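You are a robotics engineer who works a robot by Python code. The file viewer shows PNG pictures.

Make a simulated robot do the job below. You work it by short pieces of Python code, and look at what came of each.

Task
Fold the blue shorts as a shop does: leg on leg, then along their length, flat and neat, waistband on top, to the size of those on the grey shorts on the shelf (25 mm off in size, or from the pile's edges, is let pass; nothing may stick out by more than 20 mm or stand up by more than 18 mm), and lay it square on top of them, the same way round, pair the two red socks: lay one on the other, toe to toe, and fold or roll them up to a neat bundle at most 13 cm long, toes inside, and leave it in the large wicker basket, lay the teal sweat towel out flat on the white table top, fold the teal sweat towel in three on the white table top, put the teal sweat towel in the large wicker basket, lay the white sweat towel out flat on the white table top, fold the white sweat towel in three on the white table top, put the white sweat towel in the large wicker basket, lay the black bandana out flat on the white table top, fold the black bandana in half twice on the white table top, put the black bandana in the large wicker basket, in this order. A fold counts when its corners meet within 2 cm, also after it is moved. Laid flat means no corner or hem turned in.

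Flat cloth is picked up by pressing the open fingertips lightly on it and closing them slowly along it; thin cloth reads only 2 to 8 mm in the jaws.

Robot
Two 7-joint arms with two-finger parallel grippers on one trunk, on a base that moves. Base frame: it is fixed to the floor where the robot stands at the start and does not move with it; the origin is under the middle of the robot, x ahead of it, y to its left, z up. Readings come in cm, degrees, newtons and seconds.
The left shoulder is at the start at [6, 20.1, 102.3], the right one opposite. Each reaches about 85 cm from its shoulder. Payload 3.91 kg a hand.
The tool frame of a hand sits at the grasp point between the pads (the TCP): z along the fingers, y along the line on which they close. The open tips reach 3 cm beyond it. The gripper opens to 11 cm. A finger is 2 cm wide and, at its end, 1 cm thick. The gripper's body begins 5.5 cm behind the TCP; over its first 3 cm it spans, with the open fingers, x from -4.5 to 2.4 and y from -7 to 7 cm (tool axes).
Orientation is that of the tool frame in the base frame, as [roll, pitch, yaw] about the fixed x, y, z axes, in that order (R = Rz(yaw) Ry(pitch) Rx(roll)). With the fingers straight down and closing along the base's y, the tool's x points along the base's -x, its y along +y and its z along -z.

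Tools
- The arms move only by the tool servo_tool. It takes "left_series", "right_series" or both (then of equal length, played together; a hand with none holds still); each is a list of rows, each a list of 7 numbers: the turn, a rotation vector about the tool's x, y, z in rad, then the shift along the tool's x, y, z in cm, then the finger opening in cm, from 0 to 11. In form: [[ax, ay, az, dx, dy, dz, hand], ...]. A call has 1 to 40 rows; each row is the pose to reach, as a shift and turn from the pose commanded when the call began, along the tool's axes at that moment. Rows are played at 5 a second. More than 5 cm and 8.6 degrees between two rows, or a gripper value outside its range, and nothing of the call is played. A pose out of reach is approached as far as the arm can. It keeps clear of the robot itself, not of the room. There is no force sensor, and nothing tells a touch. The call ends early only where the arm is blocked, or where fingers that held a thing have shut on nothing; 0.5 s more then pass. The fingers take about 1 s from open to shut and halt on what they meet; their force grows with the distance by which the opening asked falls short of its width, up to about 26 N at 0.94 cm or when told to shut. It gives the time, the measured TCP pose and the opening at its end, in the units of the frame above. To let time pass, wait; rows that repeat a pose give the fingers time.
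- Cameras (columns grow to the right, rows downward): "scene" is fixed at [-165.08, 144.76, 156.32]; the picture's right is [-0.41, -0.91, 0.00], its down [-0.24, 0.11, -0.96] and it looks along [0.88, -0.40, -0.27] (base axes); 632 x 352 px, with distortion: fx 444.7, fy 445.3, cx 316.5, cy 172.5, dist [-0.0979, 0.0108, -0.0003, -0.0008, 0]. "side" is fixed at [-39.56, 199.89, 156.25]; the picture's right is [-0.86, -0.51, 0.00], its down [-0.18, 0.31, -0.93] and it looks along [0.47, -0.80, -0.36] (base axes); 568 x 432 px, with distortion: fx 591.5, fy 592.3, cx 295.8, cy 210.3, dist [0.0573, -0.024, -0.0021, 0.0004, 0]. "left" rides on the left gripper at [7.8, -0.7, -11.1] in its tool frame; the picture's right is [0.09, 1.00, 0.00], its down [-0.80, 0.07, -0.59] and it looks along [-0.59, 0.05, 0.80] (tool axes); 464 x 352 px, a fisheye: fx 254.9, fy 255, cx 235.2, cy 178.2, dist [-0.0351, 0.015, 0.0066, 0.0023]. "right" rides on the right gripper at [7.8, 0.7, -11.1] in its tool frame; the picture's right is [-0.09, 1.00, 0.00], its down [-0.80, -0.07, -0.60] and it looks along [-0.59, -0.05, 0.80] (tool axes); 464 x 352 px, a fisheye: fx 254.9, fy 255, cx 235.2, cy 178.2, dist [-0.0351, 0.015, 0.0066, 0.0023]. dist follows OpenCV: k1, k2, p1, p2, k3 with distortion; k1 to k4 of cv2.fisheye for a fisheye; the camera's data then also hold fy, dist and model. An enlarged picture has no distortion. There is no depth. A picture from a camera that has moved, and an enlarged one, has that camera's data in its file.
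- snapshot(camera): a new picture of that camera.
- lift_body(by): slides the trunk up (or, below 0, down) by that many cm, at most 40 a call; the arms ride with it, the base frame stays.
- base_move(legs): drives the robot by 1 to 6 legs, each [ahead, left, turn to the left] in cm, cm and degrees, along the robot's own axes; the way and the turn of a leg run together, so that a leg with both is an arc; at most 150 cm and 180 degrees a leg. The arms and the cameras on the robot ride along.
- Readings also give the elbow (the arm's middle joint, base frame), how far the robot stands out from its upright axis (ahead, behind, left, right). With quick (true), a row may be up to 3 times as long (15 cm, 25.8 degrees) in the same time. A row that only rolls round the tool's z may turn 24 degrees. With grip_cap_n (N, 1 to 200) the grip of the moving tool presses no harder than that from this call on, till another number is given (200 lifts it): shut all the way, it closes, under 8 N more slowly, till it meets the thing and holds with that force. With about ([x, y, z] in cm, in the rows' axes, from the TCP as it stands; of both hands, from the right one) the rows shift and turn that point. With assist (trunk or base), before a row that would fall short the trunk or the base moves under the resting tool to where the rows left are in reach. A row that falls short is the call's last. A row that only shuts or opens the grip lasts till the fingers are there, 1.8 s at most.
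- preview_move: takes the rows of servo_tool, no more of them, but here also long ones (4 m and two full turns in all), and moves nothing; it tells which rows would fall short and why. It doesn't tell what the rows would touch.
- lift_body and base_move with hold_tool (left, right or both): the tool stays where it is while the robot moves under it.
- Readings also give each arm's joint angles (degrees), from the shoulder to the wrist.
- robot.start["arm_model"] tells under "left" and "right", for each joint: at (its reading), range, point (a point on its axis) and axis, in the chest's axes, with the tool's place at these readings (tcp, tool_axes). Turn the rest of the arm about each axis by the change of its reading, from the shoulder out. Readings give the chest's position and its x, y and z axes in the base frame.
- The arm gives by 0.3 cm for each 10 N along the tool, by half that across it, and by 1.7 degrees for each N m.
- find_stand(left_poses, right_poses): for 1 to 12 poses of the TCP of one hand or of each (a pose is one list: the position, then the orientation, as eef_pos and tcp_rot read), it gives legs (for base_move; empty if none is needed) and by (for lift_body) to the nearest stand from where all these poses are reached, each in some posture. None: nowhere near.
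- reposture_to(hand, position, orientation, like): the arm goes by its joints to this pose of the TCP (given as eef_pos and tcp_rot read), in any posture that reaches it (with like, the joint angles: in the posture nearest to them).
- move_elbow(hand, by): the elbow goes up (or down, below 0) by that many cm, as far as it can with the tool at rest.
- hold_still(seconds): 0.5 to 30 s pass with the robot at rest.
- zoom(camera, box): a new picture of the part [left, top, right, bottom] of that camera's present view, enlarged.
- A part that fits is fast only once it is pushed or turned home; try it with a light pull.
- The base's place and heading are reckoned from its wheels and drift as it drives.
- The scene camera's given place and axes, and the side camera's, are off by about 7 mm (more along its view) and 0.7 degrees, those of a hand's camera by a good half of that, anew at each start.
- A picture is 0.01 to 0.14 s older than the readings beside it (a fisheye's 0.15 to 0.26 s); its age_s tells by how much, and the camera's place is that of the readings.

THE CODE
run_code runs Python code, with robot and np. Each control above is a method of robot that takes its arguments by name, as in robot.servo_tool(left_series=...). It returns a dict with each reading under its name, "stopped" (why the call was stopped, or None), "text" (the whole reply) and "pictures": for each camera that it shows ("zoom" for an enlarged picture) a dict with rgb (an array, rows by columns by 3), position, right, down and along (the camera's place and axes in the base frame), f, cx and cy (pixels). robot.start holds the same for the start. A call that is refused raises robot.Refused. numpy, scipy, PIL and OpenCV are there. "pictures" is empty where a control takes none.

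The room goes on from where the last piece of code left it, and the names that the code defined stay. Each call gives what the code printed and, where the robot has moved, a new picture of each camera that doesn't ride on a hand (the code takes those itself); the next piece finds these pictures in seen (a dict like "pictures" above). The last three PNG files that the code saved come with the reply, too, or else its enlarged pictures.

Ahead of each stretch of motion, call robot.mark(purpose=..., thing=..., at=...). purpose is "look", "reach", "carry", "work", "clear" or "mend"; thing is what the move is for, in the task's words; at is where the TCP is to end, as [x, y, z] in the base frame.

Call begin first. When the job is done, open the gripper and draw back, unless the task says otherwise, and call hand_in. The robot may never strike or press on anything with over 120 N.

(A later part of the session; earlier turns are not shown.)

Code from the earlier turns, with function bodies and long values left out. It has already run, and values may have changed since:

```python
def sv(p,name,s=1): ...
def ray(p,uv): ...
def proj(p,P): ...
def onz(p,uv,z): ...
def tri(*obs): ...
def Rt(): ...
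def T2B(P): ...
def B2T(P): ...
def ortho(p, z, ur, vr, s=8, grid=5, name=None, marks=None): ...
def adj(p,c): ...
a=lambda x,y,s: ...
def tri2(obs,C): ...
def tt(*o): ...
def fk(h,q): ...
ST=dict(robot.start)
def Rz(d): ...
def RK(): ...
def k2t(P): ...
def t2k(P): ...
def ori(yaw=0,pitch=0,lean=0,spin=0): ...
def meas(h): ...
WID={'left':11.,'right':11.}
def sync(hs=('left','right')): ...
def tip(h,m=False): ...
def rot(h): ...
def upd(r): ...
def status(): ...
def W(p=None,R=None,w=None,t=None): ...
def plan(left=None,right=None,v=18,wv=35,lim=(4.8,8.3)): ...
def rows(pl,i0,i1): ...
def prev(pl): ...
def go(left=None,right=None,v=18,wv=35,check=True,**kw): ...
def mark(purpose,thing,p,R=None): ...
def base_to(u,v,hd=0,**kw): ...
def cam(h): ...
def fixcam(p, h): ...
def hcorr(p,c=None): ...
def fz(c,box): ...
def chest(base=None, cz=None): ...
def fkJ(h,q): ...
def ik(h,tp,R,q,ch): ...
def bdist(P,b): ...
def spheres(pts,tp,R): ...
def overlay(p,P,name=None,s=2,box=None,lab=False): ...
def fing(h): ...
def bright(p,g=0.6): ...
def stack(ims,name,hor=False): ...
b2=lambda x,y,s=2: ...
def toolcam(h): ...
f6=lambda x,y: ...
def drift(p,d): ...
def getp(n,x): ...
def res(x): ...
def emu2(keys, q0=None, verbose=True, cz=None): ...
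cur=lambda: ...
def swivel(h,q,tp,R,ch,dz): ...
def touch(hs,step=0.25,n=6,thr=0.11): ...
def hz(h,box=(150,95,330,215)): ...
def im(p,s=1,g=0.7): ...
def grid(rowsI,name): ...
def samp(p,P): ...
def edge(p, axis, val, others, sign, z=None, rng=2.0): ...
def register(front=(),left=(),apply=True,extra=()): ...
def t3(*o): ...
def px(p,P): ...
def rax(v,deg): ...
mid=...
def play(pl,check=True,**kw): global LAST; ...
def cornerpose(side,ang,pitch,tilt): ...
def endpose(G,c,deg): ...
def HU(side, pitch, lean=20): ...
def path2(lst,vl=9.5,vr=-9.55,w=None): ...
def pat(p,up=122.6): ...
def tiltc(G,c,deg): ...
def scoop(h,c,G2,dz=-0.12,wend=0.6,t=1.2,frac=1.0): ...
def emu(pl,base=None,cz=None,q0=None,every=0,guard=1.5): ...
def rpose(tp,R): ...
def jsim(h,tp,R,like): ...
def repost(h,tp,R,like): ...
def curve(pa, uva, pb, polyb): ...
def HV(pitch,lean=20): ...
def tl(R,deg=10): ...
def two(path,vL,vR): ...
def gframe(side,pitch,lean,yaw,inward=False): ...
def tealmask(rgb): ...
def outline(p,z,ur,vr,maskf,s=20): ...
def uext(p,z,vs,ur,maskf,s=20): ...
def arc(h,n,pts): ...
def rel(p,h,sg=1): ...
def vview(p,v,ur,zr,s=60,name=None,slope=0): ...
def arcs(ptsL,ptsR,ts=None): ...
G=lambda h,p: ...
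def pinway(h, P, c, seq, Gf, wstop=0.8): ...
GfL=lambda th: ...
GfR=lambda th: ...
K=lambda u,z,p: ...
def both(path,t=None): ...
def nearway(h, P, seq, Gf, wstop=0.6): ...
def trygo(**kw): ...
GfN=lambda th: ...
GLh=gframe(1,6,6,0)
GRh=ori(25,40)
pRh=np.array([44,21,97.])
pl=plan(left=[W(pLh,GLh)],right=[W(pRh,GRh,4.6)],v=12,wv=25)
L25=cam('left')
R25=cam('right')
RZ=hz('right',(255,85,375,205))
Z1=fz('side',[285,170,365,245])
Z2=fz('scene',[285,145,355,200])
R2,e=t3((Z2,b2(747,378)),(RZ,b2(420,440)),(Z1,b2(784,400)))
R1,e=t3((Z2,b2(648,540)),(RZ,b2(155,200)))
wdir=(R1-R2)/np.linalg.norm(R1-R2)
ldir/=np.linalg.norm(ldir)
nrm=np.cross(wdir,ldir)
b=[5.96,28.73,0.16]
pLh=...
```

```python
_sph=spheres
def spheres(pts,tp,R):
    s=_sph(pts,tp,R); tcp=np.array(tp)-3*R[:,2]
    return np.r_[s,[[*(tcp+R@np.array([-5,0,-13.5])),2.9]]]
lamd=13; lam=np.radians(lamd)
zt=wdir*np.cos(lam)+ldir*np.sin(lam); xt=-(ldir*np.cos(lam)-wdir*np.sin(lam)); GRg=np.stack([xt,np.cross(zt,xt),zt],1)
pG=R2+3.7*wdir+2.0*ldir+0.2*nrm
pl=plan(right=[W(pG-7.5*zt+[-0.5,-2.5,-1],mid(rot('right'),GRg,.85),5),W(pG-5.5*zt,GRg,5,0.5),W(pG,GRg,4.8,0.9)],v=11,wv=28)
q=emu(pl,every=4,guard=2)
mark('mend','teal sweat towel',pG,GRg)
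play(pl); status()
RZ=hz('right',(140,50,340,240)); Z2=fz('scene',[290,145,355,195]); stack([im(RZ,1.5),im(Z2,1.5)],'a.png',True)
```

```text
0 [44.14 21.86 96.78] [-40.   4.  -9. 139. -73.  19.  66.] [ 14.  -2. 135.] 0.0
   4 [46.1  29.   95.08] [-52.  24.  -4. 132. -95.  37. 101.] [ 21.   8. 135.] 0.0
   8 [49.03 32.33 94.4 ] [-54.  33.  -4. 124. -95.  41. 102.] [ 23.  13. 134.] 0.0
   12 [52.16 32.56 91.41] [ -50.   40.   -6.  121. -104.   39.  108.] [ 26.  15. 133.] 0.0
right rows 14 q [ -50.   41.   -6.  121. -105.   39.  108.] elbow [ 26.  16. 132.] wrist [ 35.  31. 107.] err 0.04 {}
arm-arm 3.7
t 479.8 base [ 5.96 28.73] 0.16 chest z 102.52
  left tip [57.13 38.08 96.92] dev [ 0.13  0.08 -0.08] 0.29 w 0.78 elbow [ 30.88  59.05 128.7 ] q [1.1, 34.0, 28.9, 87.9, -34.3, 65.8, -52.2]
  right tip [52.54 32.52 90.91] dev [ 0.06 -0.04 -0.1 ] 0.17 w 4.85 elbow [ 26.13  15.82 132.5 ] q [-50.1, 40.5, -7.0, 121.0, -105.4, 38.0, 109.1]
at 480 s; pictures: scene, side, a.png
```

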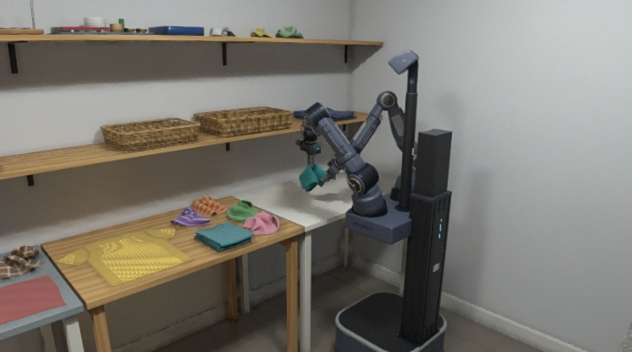

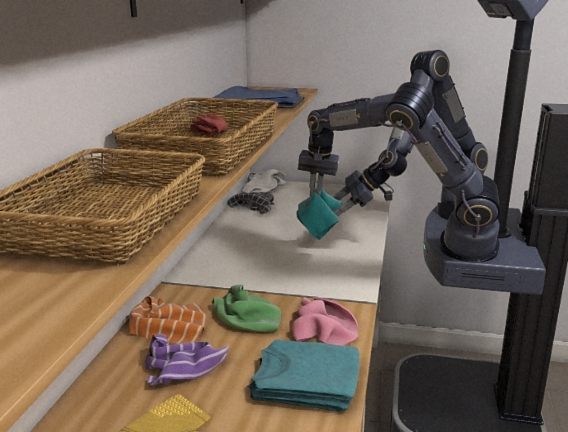

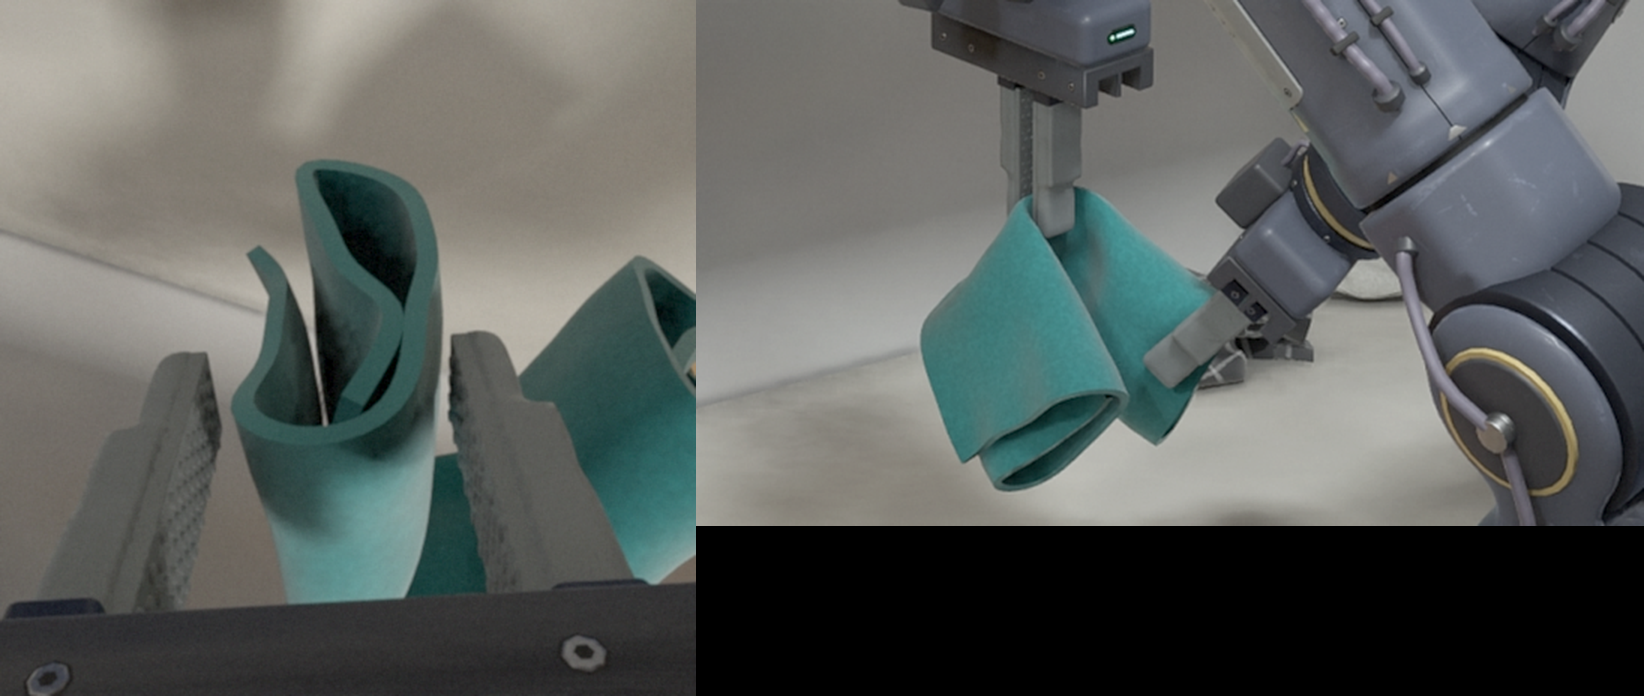

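```python
trygo(right=[W(w=1.5,t=0.8),W(w=0,t=0.6)]); WID['right']=0; print(ST['right_width'])
GL2=gframe(1,15,6,0); GR2=HU(-1,15,22)
pl=plan(left=[W([58,41,96],mid(rot('left'),GL2,.5)),W([59,44,94],GL2)],right=[W([55.3,33,92.3],mid(GRg,GR2,.5)),W([59.3,34.2,93.3],GR2)],v=9,wv=28)
print(np.linalg.norm((pl['left'][0]+3*pl['left'][1][:,:,2])-(pl['right'][0]+3*pl['right'][1][:,:,2]),axis=1).round(1))
q=emu(pl,every=4,guard=2)
play(pl); status()
Z1=fz('side',[275,180,360,260]); sv(Z1,'a.png',2); L25=cam('left'); R25=cam('right'); Z2=fz('scene',[280,150,350,205]); sv(Z2,'b.png',1.6); stack([im(L25,1.5),im(R25,1.5)],'c.png',True)
```

```text
0.84
[9.3 9.2 9.2 9.2 9.2 9.2 9.2 9.2 9.3 9.4 9.4 9.5 9.6 9.8 9.8]
   0 [57.05 38.16 96.97] [  1.  34.  29.  88. -34.  66. -53.] [ 31.  59. 129.] 0.0
   4 [57.62 39.85 96.48] [  4.  32.  28.  90. -36.  62. -54.] [ 30.  60. 129.] 0.0
   8 [58.23 41.69 95.65] [  6.  31.  28.  93. -37.  57. -55.] [ 29.  61. 129.] 0.0
   12 [58.84 43.52 94.39] [  9.  30.  27.  96. -39.  52. -56.] [ 29.  61. 129.] 0.0
left rows 15 q [  9.  30.  27.  97. -39.  51. -57.] elbow [ 29.  62. 129.] wrist [ 53.  46. 117.] err 0.01 {'shelf': 5.1, 'bfront': 6.8, 'bright': 7.0}
   0 [52.6  32.56 91.09] [ -50.   40.   -7.  121. -106.   37.  107.] [ 26.  16. 132.] 0.0
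   4 [54.1  32.77 91.84] [ -45.   36.  -11.  118. -103.   20.   81.] [ 26.  12. 133.] 0.0
   8 [56.1  33.18 92.55] [-23.  35.   8. 109. -60.  19.  10.] [ 30.   6. 131.] 0.0
   12 [58.58 33.95 93.16] [ -4.  43.  32.  94. -44.  38. -32.] [ 35.   2. 126.] 0.0
right rows 15 q [ -2.  46.  35.  89. -42.  44. -40.] elbow [ 36.   2. 125.] wrist [ 54.  25. 114.] err 0.04 {'shelf': 7.3}
arm-arm 2.3
t 492.8 base [ 5.96 28.73] 0.16 chest z 102.52
  left tip [59.12 43.94 93.96] dev [ 0.12 -0.06 -0.04] 0.08 w 0.78 elbow [ 28.67  61.64 129.1 ] q [9.0, 30.0, 26.4, 96.6, -39.3, 50.5, -56.7]
  right tip [59.38 34.15 93.17] dev [ 0.08 -0.05 -0.13] 0.34 w 0.77 elbow [ 36.05   1.64 125.2 ] q [-2.5, 45.4, 34.3, 90.0, -42.2, 42.8, -40.3]
at 494 s; pictures: scene, side, a.png, b.png, c.png
```

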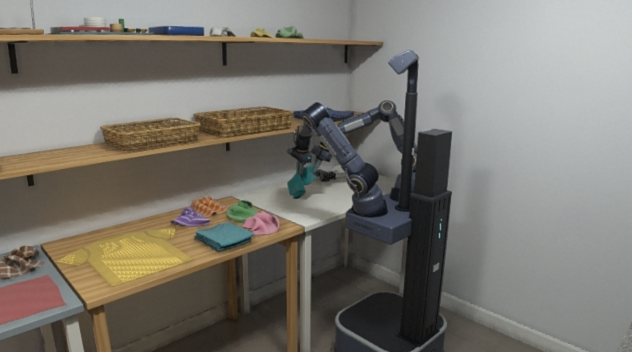

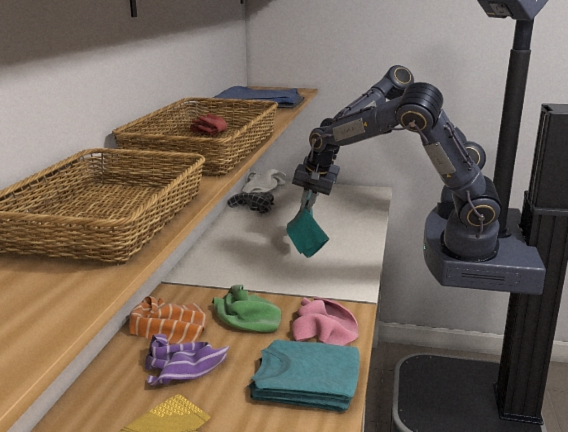

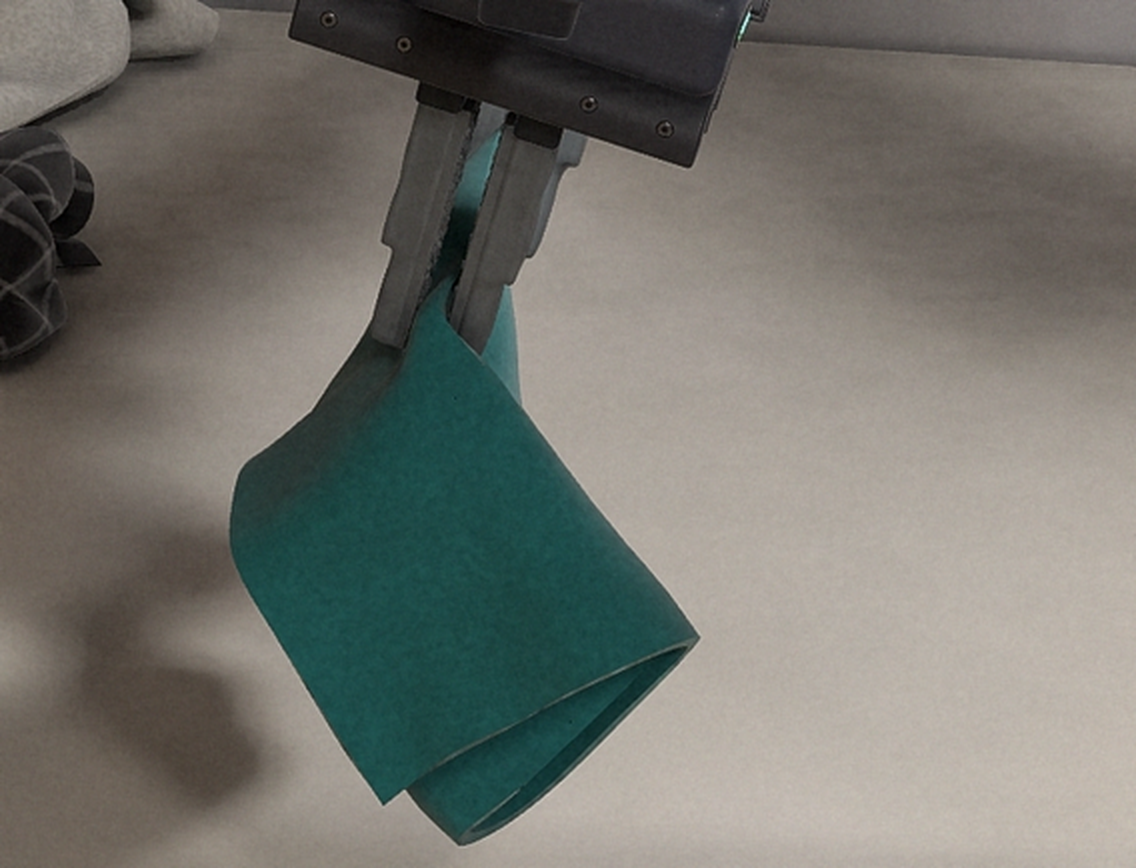

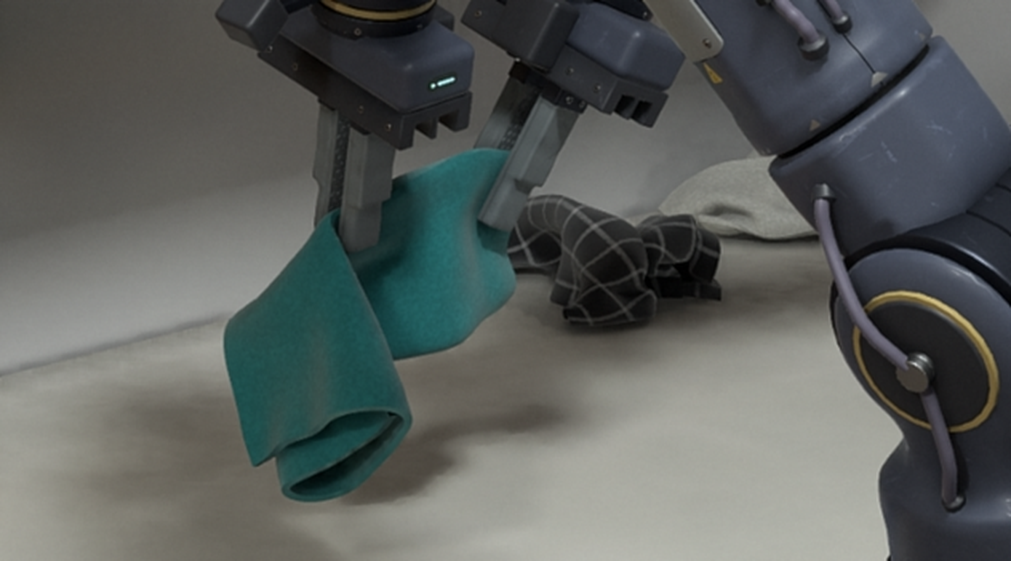

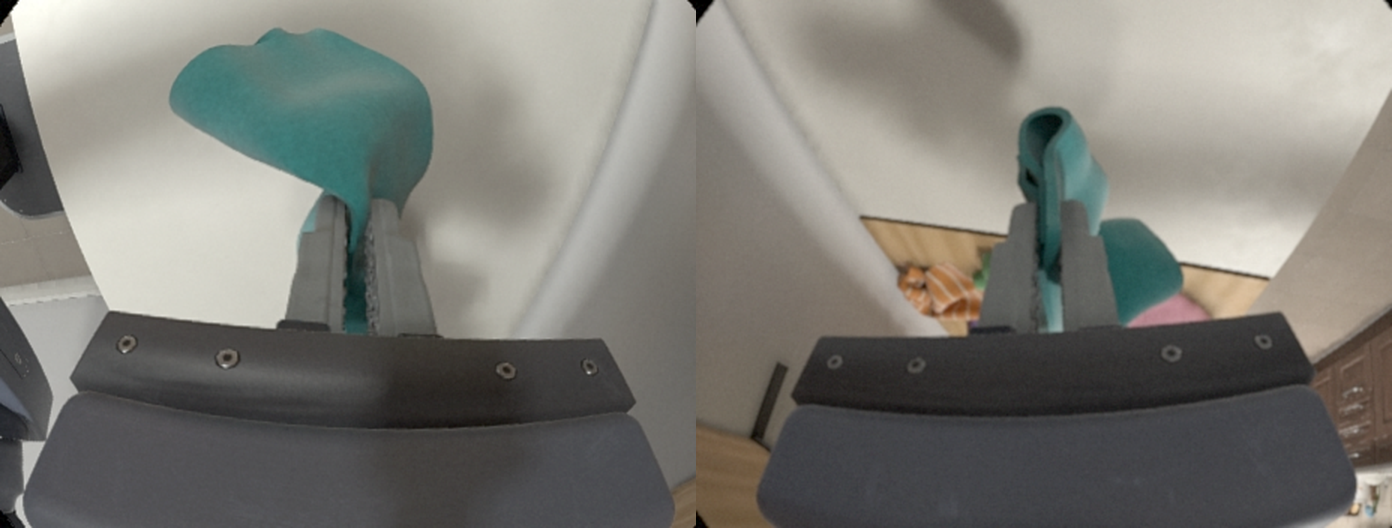

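```python
P=[(63.5,45,89.3,17),(62.3,40,86.2,20),(60.3,35.5,82.8,24),(56.5,32.3,79.5,27),(53.5,30.5,77.9,28)]
l=[W([u,v,z],gframe(1,p,6-i,0)) for i,(u,v,z,p) in enumerate(P)]
r=[W([u+0.6+0.12*i,v-9.8,z-0.6+0.12*i],HU(-1,p,23)) for i,(u,v,z,p) in enumerate(P)]
pl=plan(left=l,right=r,v=8,wv=25); q=emu(pl,every=5,guard=1.5)
mark('mend','teal sweat towel',P[-1][:3],gframe(1,28,2,0))
play(pl); status()
Z1=fz('side',[285,205,360,272]); sv(Z1,'a.png',2); L25=cam('left'); R25=cam('right'); Z2=fz('scene',[285,170,360,220]); sv(Z2,'b.png',1.6); stack([im(L25,1.5),im(R25,1.5)],'c.png',True)
```

```text
0 [59.61 44.23 93.57] [ 10.  31.  26.  96. -40.  50. -57.] [ 29.  62. 129.] 0.0
   5 [63.42 44.61 88.61] [  9.  39.  22.  92. -45.  43. -56.] [ 33.  61. 126.] 0.0
   10 [61.4  37.54 84.45] [ -6.  43.  12. 100. -59.  32. -32.] [ 35.  55. 126.] 0.0
   15 [57.18 32.78 79.97] [-26.  49.  -5. 109. -84.  20.   7.] [ 35.  46. 127.] 0.0
left rows 20 q [ -33.   53.   -7.  114. -101.   22.   32.] elbow [ 35.  42. 127.] wrist [42. 31. 99.] err 0.05 {'shelf': 4.9, 'table': 6.6, 'bfront': 5.3, 'bright': 7.3}
   0 [59.94 34.43 92.87] [ -3.  47.  34.  88. -42.  43. -41.] [ 37.   2. 125.] 0.0
   5 [64.03 34.81 88.03] [ -2.  55.  31.  83. -46.  38. -43.] [ 40.   3. 121.] 0.0
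   10 [62.18 27.74 84.03] [  5.  50.  26.  97. -53.  23. -42.] [ 38.  -1. 122.] 0.0
   15 [58.12 22.98 79.71] [ -6.  45.  -0. 111. -63.  -3. -31.] [ 36.   3. 126.] 0.0
right rows 20 q [-17.  47. -18. 119. -53. -19. -38.] elbow [ 36.   7. 127.] wrist [44. 12. 97.] err 0.04 {'shelf': 4.3, 'table': 6.1}
arm-arm 1.5
t 498.0 base [ 5.96 28.73] 0.16 chest z 102.49
  left tip [53.65 30.4  77.85] dev [ 0.15 -0.1  -0.05] 0.26 w 0.78 elbow [ 34.91  42.99 126.6 ] q [-31.5, 52.5, -5.5, 114.0, -100.9, 23.4, 31.3]
  right tip [54.6  20.58 77.7 ] dev [ 0.02 -0.12 -0.08] 0.31 w 0.77 elbow [ 35.76   7.23 126.6 ] q [-15.9, 46.6, -17.7, 119.8, -51.0, -19.1, -40.7]
at 498 s; pictures: scene, side, a.png, b.png, c.png
```

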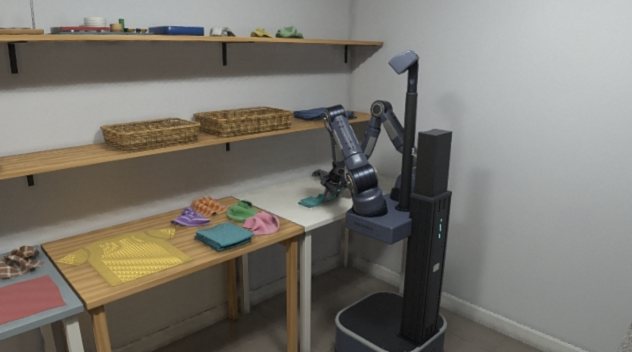

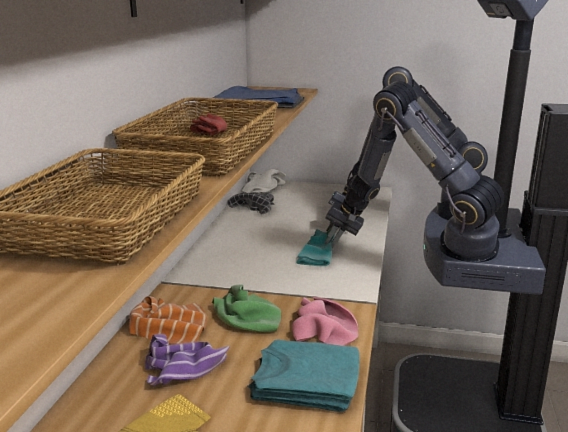

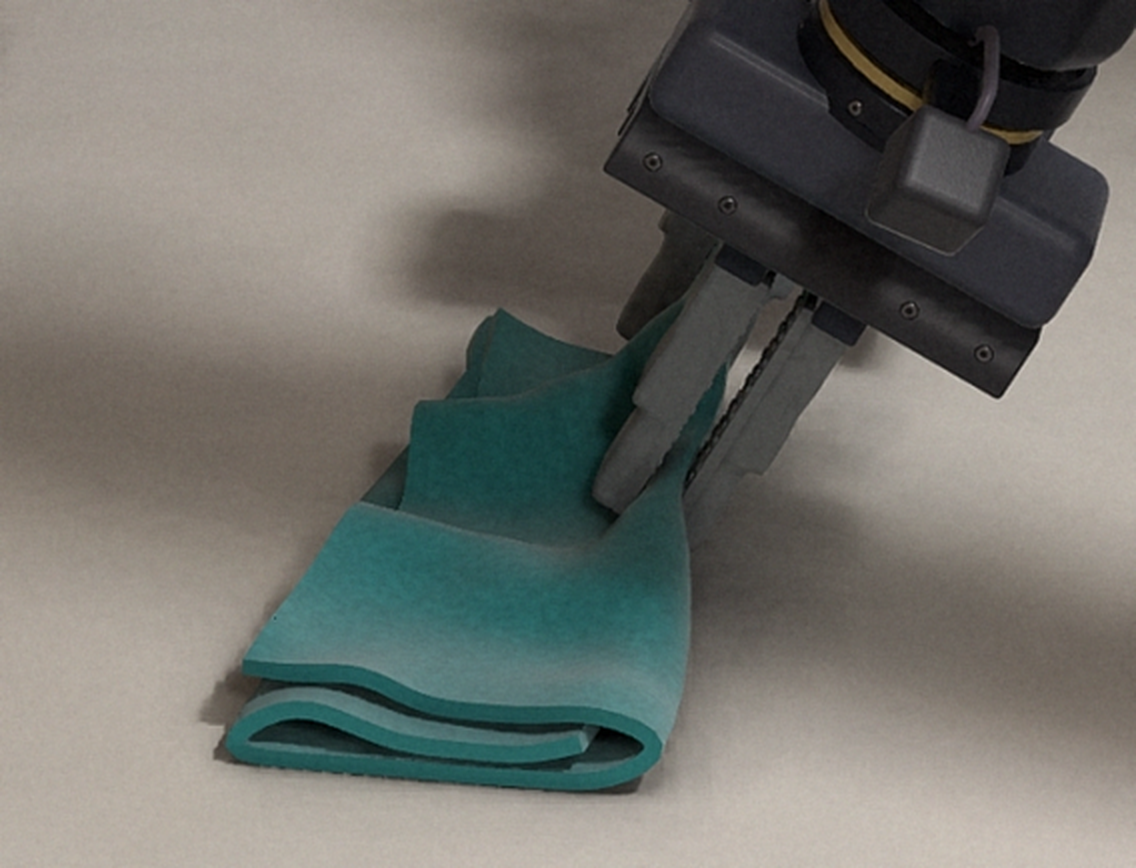

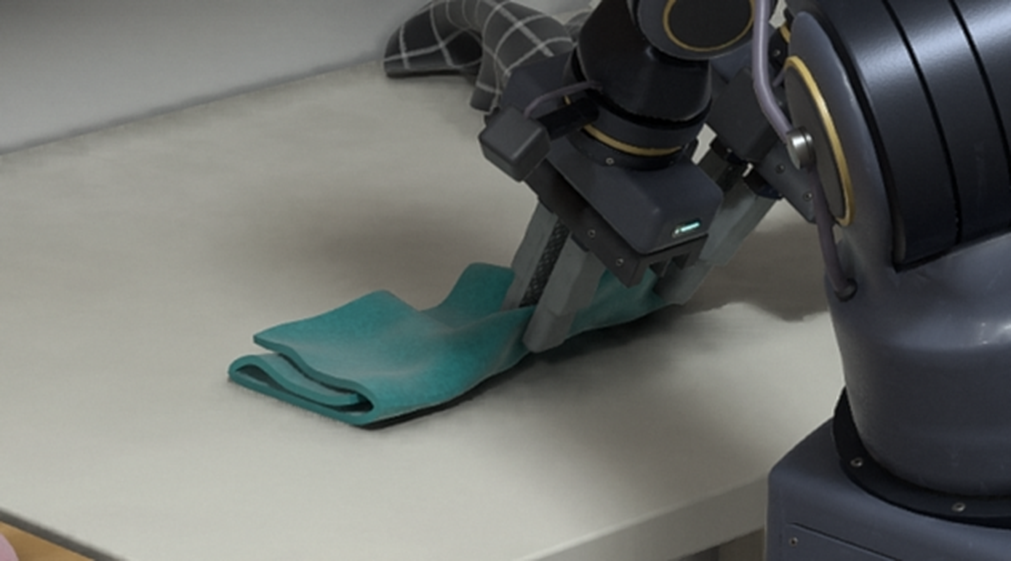

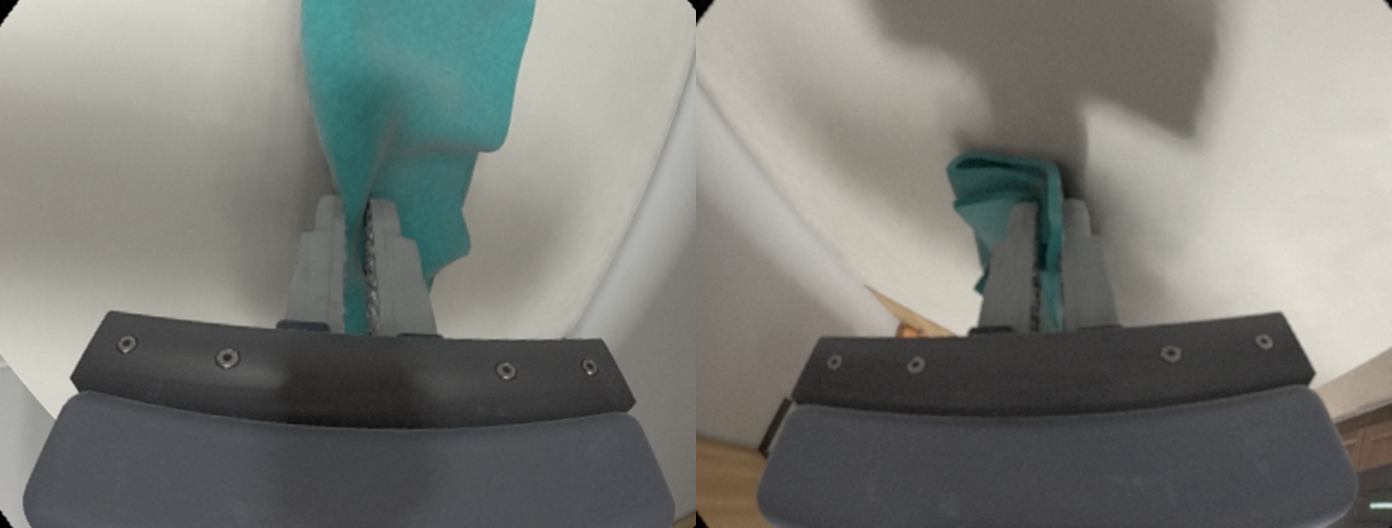

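```python
pL=tip('left'); pR=tip('right')
pl=plan(left=[W(pL+[-0.2,0,0.3],None,3,0.8),W(pL+[-2.6,0.3,1.6],None,3.4,0.7),W([52,37,83.5],gframe(1,13,3,0),4.4)],
        right=[W(pR+[-0.2,0,0.35],None,3,0.8),W(pR+[-3.4,-0.4,1.8],None,3.4,0.7),W([52,20.5,83.5],HU(-1,13,10),4.4)],v=8,wv=22); emu(pl,guard=1.2)
mark('clear','teal sweat towel',[52,37,83.5],gframe(1,13,3,0))
play(pl); status()
Z1=fz('side',[285,212,360,272]); L25=cam('left'); R25=cam('right')
stack([im(L25,1.5),im(R25,1.5)],'a.png',True); stack([ortho(p,77.6,(46,66),(14,46),24,2) for p in (L25,R25)],'b.png',True); stack([vview(Z1,42.6,(48,65),(75,82),50),im(Z1,1.5)],'c.png')
```

```text
left rows 15 q [ -9.  38.  11. 112. -53.  34. -30.] elbow [ 33.  55. 129.] wrist [ 47.  38. 106.] err 0.04 {'table': 6.6}
right rows 15 q [ -4.  36.  13. 114. -46.  28. -39.] elbow [ 32.   0. 128.] wrist [ 47.  16. 106.] err 0.04 {'table': 6.1}
arm-arm 1.5
t 502.3 base [ 5.96 28.73] 0.16 chest z 102.52
  left tip [52.08 36.97 83.45] dev [ 0.08 -0.03 -0.05] 0.24 w 4.33 elbow [ 32.55  55.08 128.7 ] q [-9.3, 38.1, 11.6, 112.0, -53.2, 34.3, -28.9]
  right tip [51.98 20.41 83.4 ] dev [-0.02 -0.09 -0.1 ] 0.22 w 4.45 elbow [ 32.03  -0.12 128.3 ] q [-1.3, 36.3, 15.2, 114.1, -49.4, 28.4, -36.8]
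at 502 s; pictures: scene, side, a.png, b.png, c.png
```

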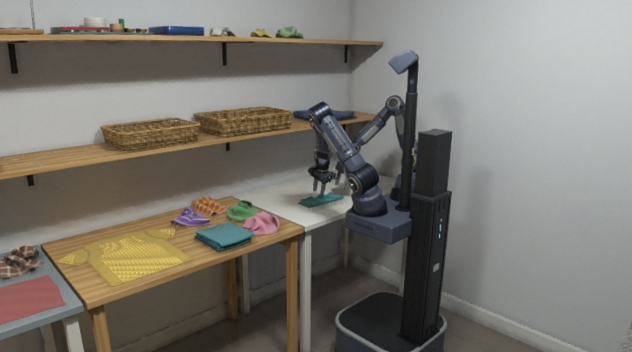

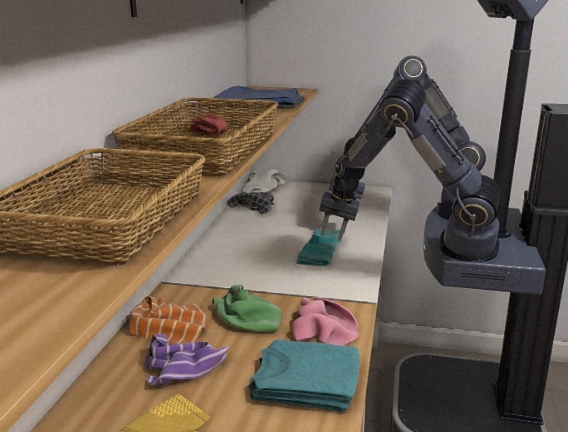

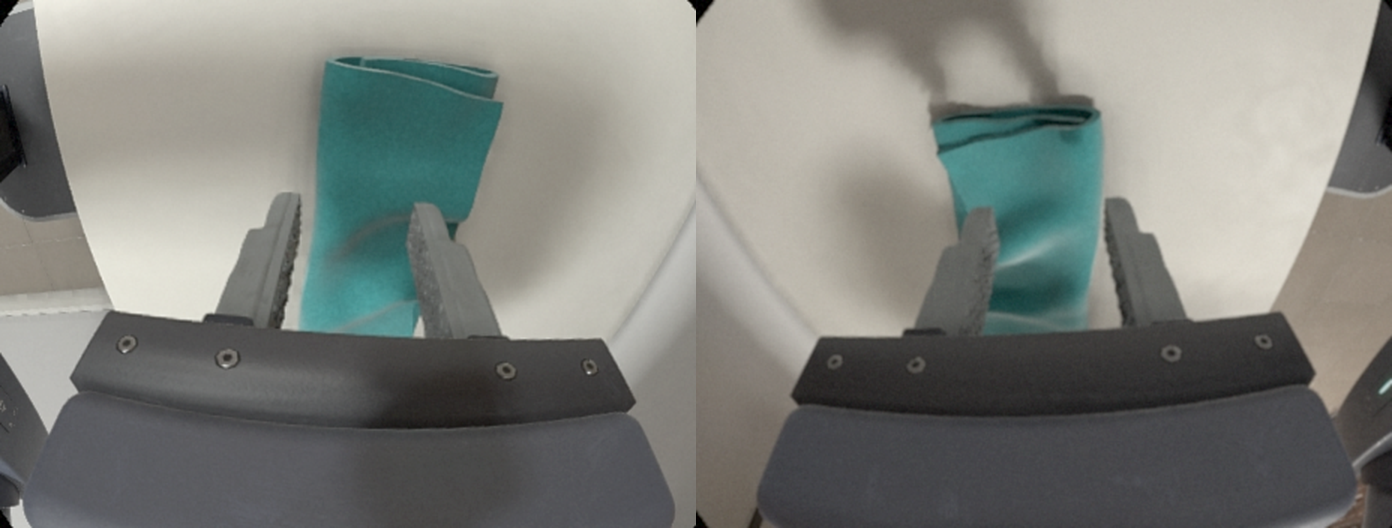

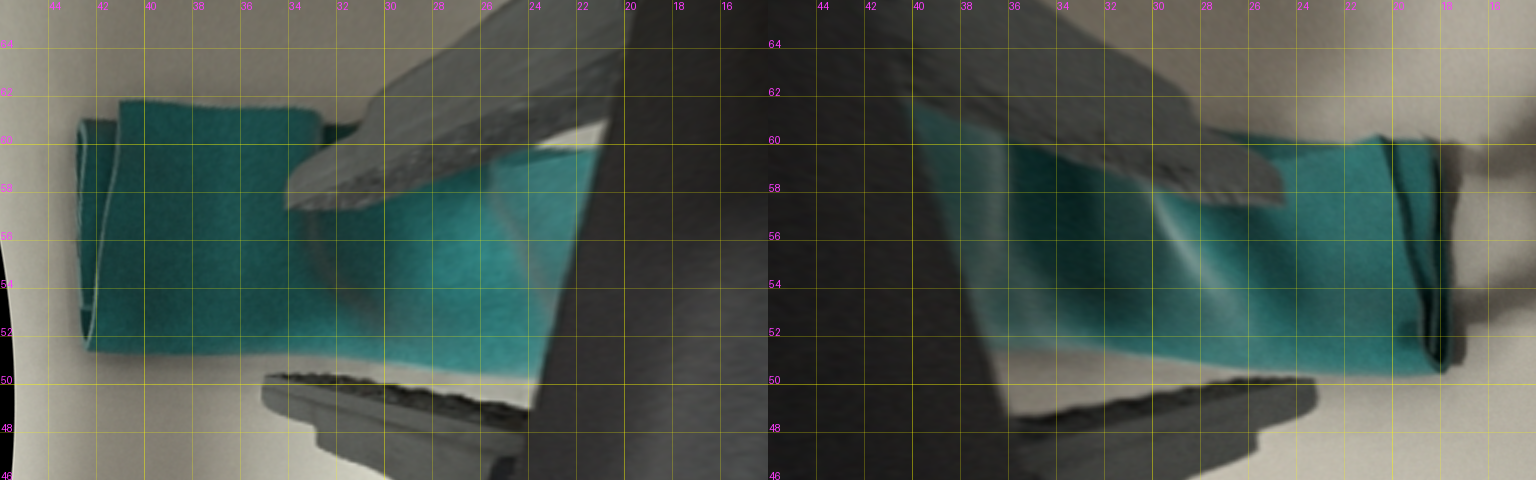

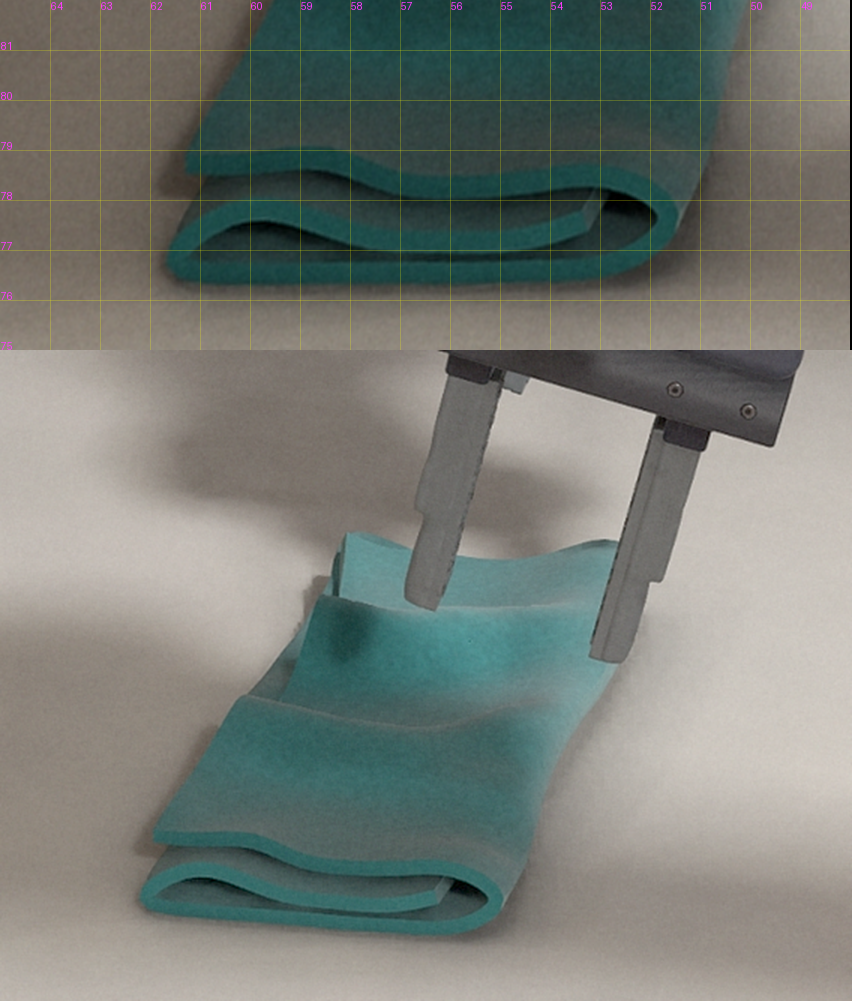

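```python
GLs=gframe(1,0,3,0); GRs=HU(-1,0,3)
pl=plan(left=[W([58.4,38.3,80.5],GLs,2.6),W([58.4,38.3,77.35],t=0.7),W([58.4,40.5,77.35],t=1.2),W([58,40.5,82],t=0.7)],
        right=[W([57.5,22.6,80.5],GRs,2.6),W([57.5,22.6,77.35],t=0.7),W([57.4,19.8,77.35],t=1.2),W([57.4,20,82],t=0.7)],v=9,wv=25); emu(pl,guard=1.2)
mark('mend','teal sweat towel',[58.4,40.5,77.35],GLs)
play(pl); status()
Z1=fz('side',[285,212,360,272]); L25=cam('left'); R25=cam('right')
stack([im(L25,1.5),im(R25,1.5)],'a.png',True); stack([ortho(p,77.6,(46,66),(14,46),24,2) for p in (L25,R25)],'b.png',True); stack([vview(Z1,42.6,(48,65),(75,82),50),im(Z1,1.5)],'c.png')
```

```text
left rows 19 q [  3.  49.  19.  89. -39.  54. -53.] elbow [ 38.  58. 123.] wrist [ 58.  42. 105.] err 0.04 {'shelf': 6.2}
right rows 19 q [ -0.  50.  19.  89. -40.  54. -49.] elbow [ 38.   1. 123.] wrist [ 57.  19. 105.] err 0.03 {'shelf': 6.7}
arm-arm 1.7
t 506.6 base [ 5.96 28.73] 0.16 chest z 102.52
  left tip [58.16 40.46 81.9 ] dev [ 0.16 -0.04 -0.1 ] 0.21 w 2.63 elbow [ 37.49  57.55 123.  ] q [2.1, 49.2, 18.3, 88.4, -39.1, 54.2, -53.3]
  right tip [57.43 19.95 81.92] dev [ 0.03 -0.05 -0.08] 0.21 w 2.54 elbow [ 37.98   1.64 123.1 ] q [-0.6, 49.9, 18.4, 89.2, -39.3, 53.8, -49.8]
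at 507 s; pictures: scene, side, a.png, b.png, c.png
```

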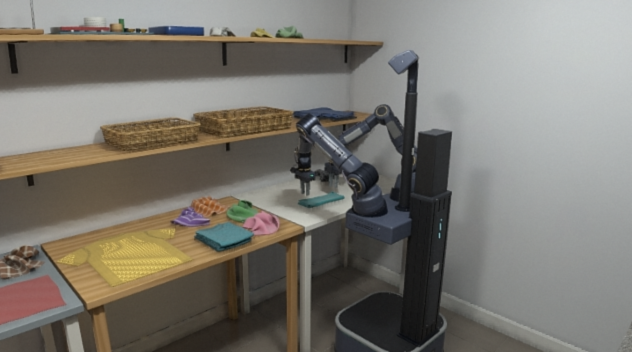

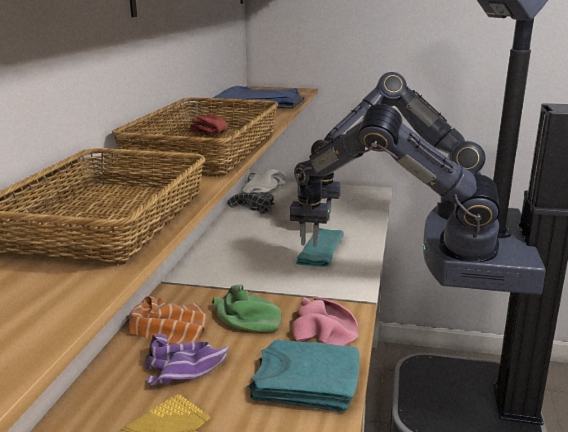

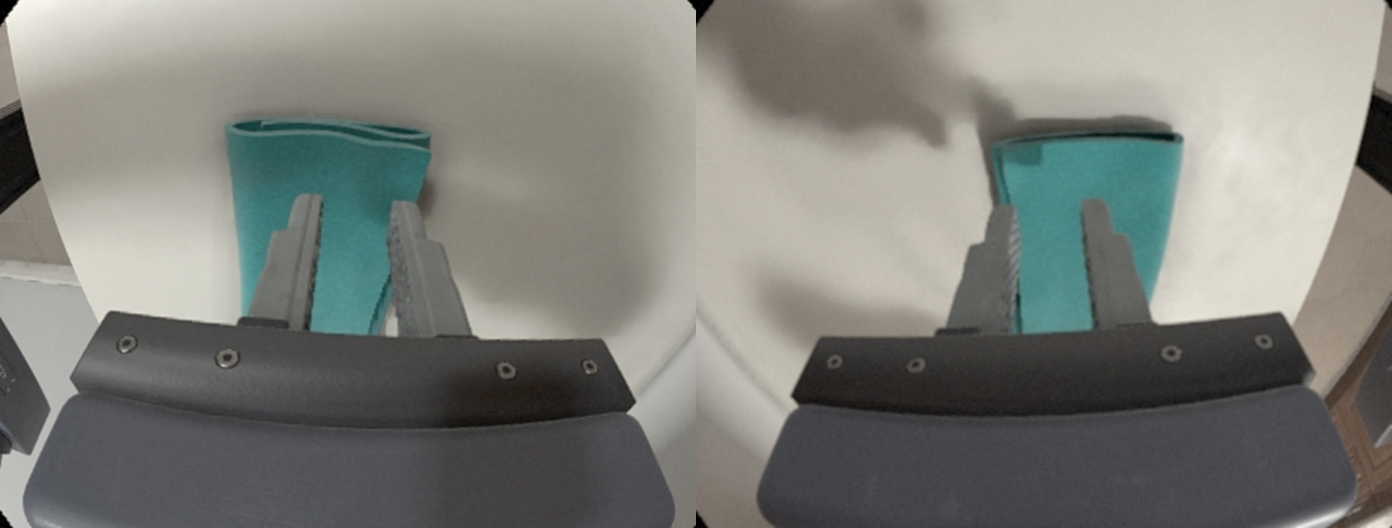

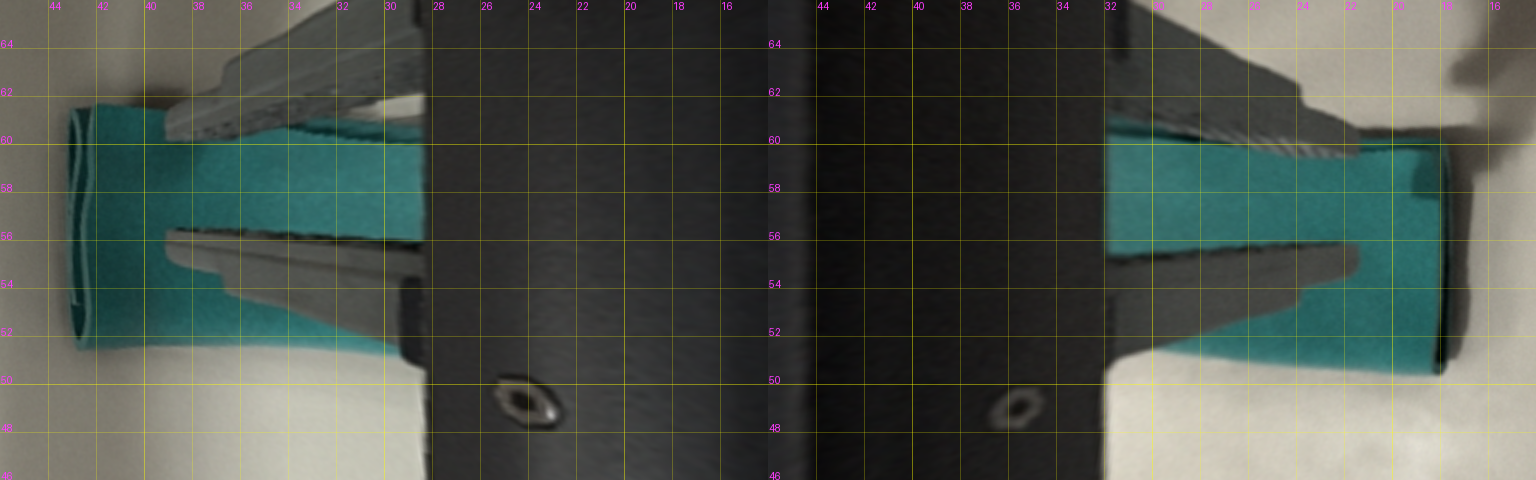

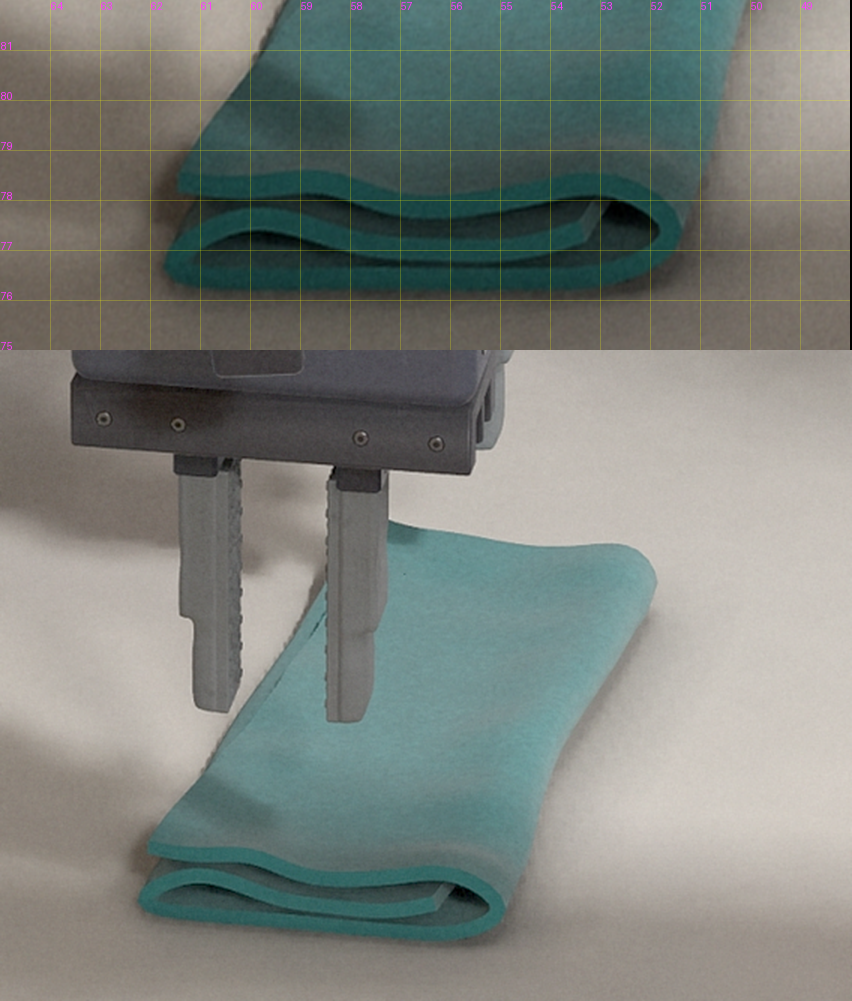

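```python
RZ=hz('right',(190,70,335,115)); LZ=hz('left',(140,65,300,115))
stack([vview(RZ,17.8,(48,64),(75,80),65),vview(LZ,42.9,(48,64),(75,80),65)],'a.png')
sv(RZ,'b.png',2)
```

```text
at 507 s; pictures: a.png, b.png
```

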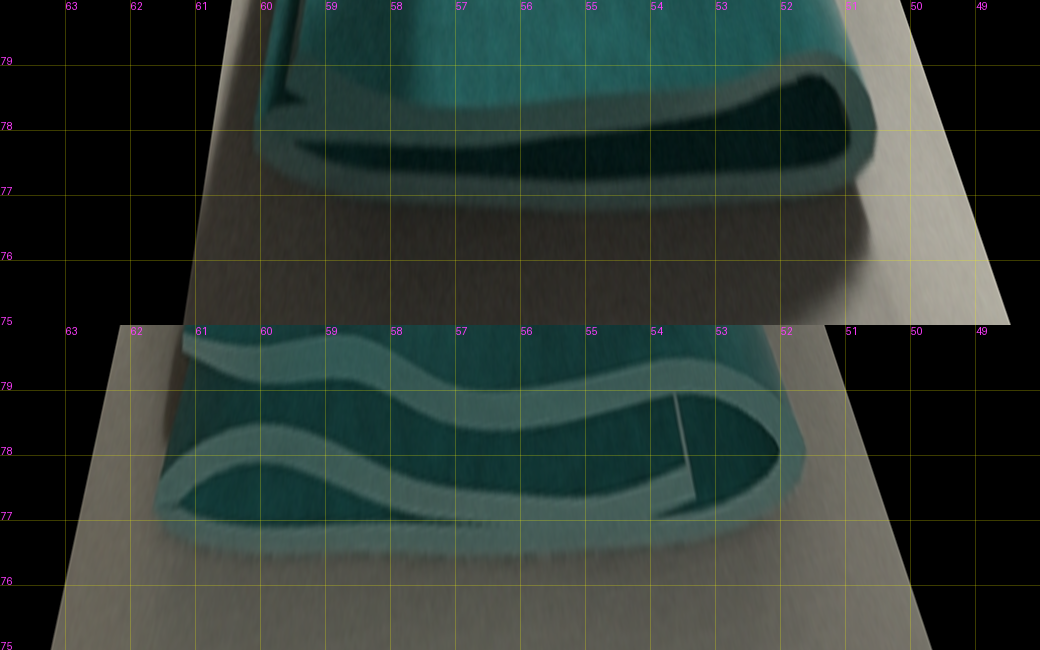

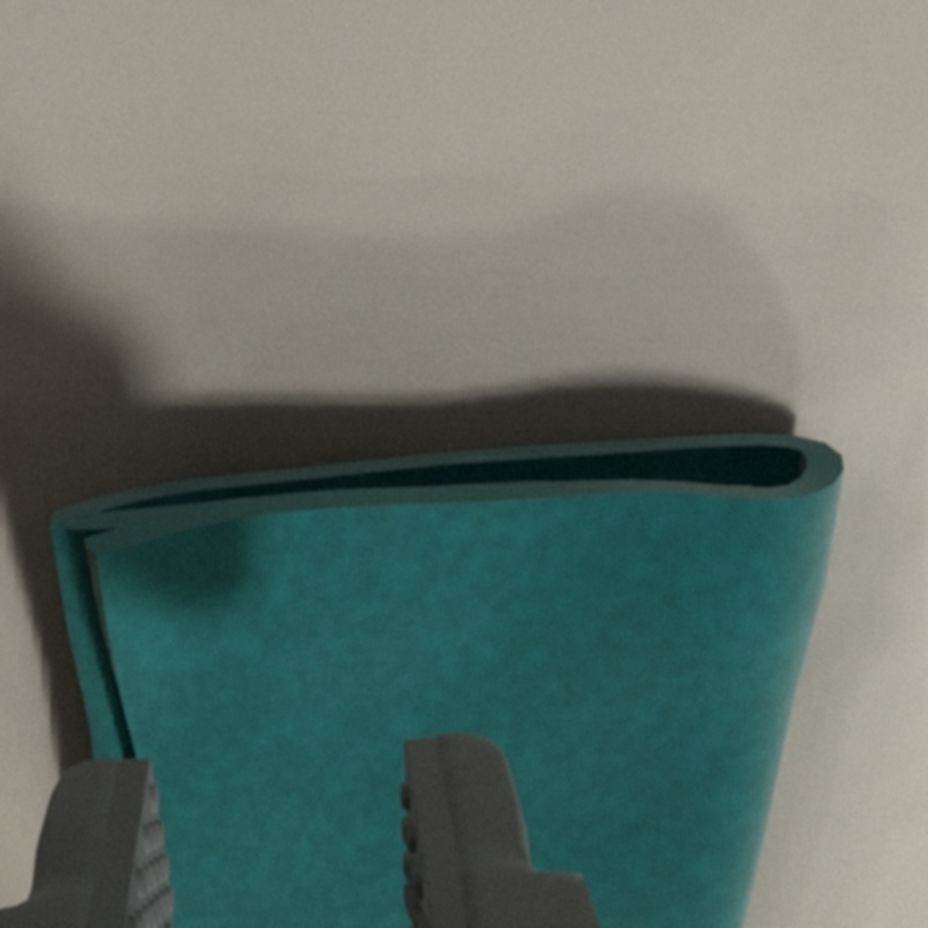

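```python
YW=-3.3; cF=Rz(YW)@np.array([1.,0,0])
GfL=lambda th:gframe(1,th,3,YW); GfR=lambda th:gframe(-1,th,3,YW)
PL=np.array([61.5,40.8,77.42])-2.7*cF; PR=np.array([59.8,19.5,77.42])-2.7*cF
l=pinway('left',PL,cF,[(6,3.4,0.6)],GfL); r=pinway('right',PR,cF,[(5,3.4,0.6)],GfR)
pl=plan(left=[W(l[0]['p']+[0,0,2],l[0]['R'],3.4)]+l,right=[W(r[0]['p']+[0,0,2],r[0]['R'],3.4)]+r,v=8,wv=25); emu(pl)
mark('mend','teal sweat towel',l[0]['p'],l[0]['R'])
play(pl); status()
Z1=fz('side',[285,228,340,272]); RZ=hz('right',(160,70,330,200)); LZ=hz('left',(150,70,320,200))
stack([vview(Z1,42.0,(50,66),(75,82),60)],'a.png'); stack([im(LZ,1.4),im(RZ,1.4)],'b.png',True); vview(RZ,18.2,(52,64),(75,80),65,'c.png')
```

```text
left rows 8 q [  3.  54.  16.  89. -45.  44. -54.] elbow [ 39.  57. 121.] wrist [ 58.  42. 101.] err 0.04 {'shelf': 6.4}
right rows 8 q [ -2.  54.  13.  91. -45.  43. -43.] elbow [ 39.   3. 122.] wrist [ 57.  18. 101.] err 0.03 {'shelf': 6.9}
arm-arm 6.6
t 508.5 base [ 5.96 28.73] 0.16 chest z 102.53
  left tip [60.65 40.84 77.55] dev [ 0.15 -0.02 -0.05] 0.27 w 3.23 elbow [ 39.14  57.12 120.9 ] q [2.6, 53.8, 15.2, 88.5, -45.2, 43.9, -53.6]
  right tip [58.83 19.46 77.52] dev [ 0.03 -0.1  -0.05] 0.23 w 3.4 elbow [ 39.2    2.56 121.7 ] q [-1.5, 53.4, 13.3, 91.4, -44.7, 42.7, -42.8]
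at 509 s; pictures: scene, side, a.png, b.png, c.png
```

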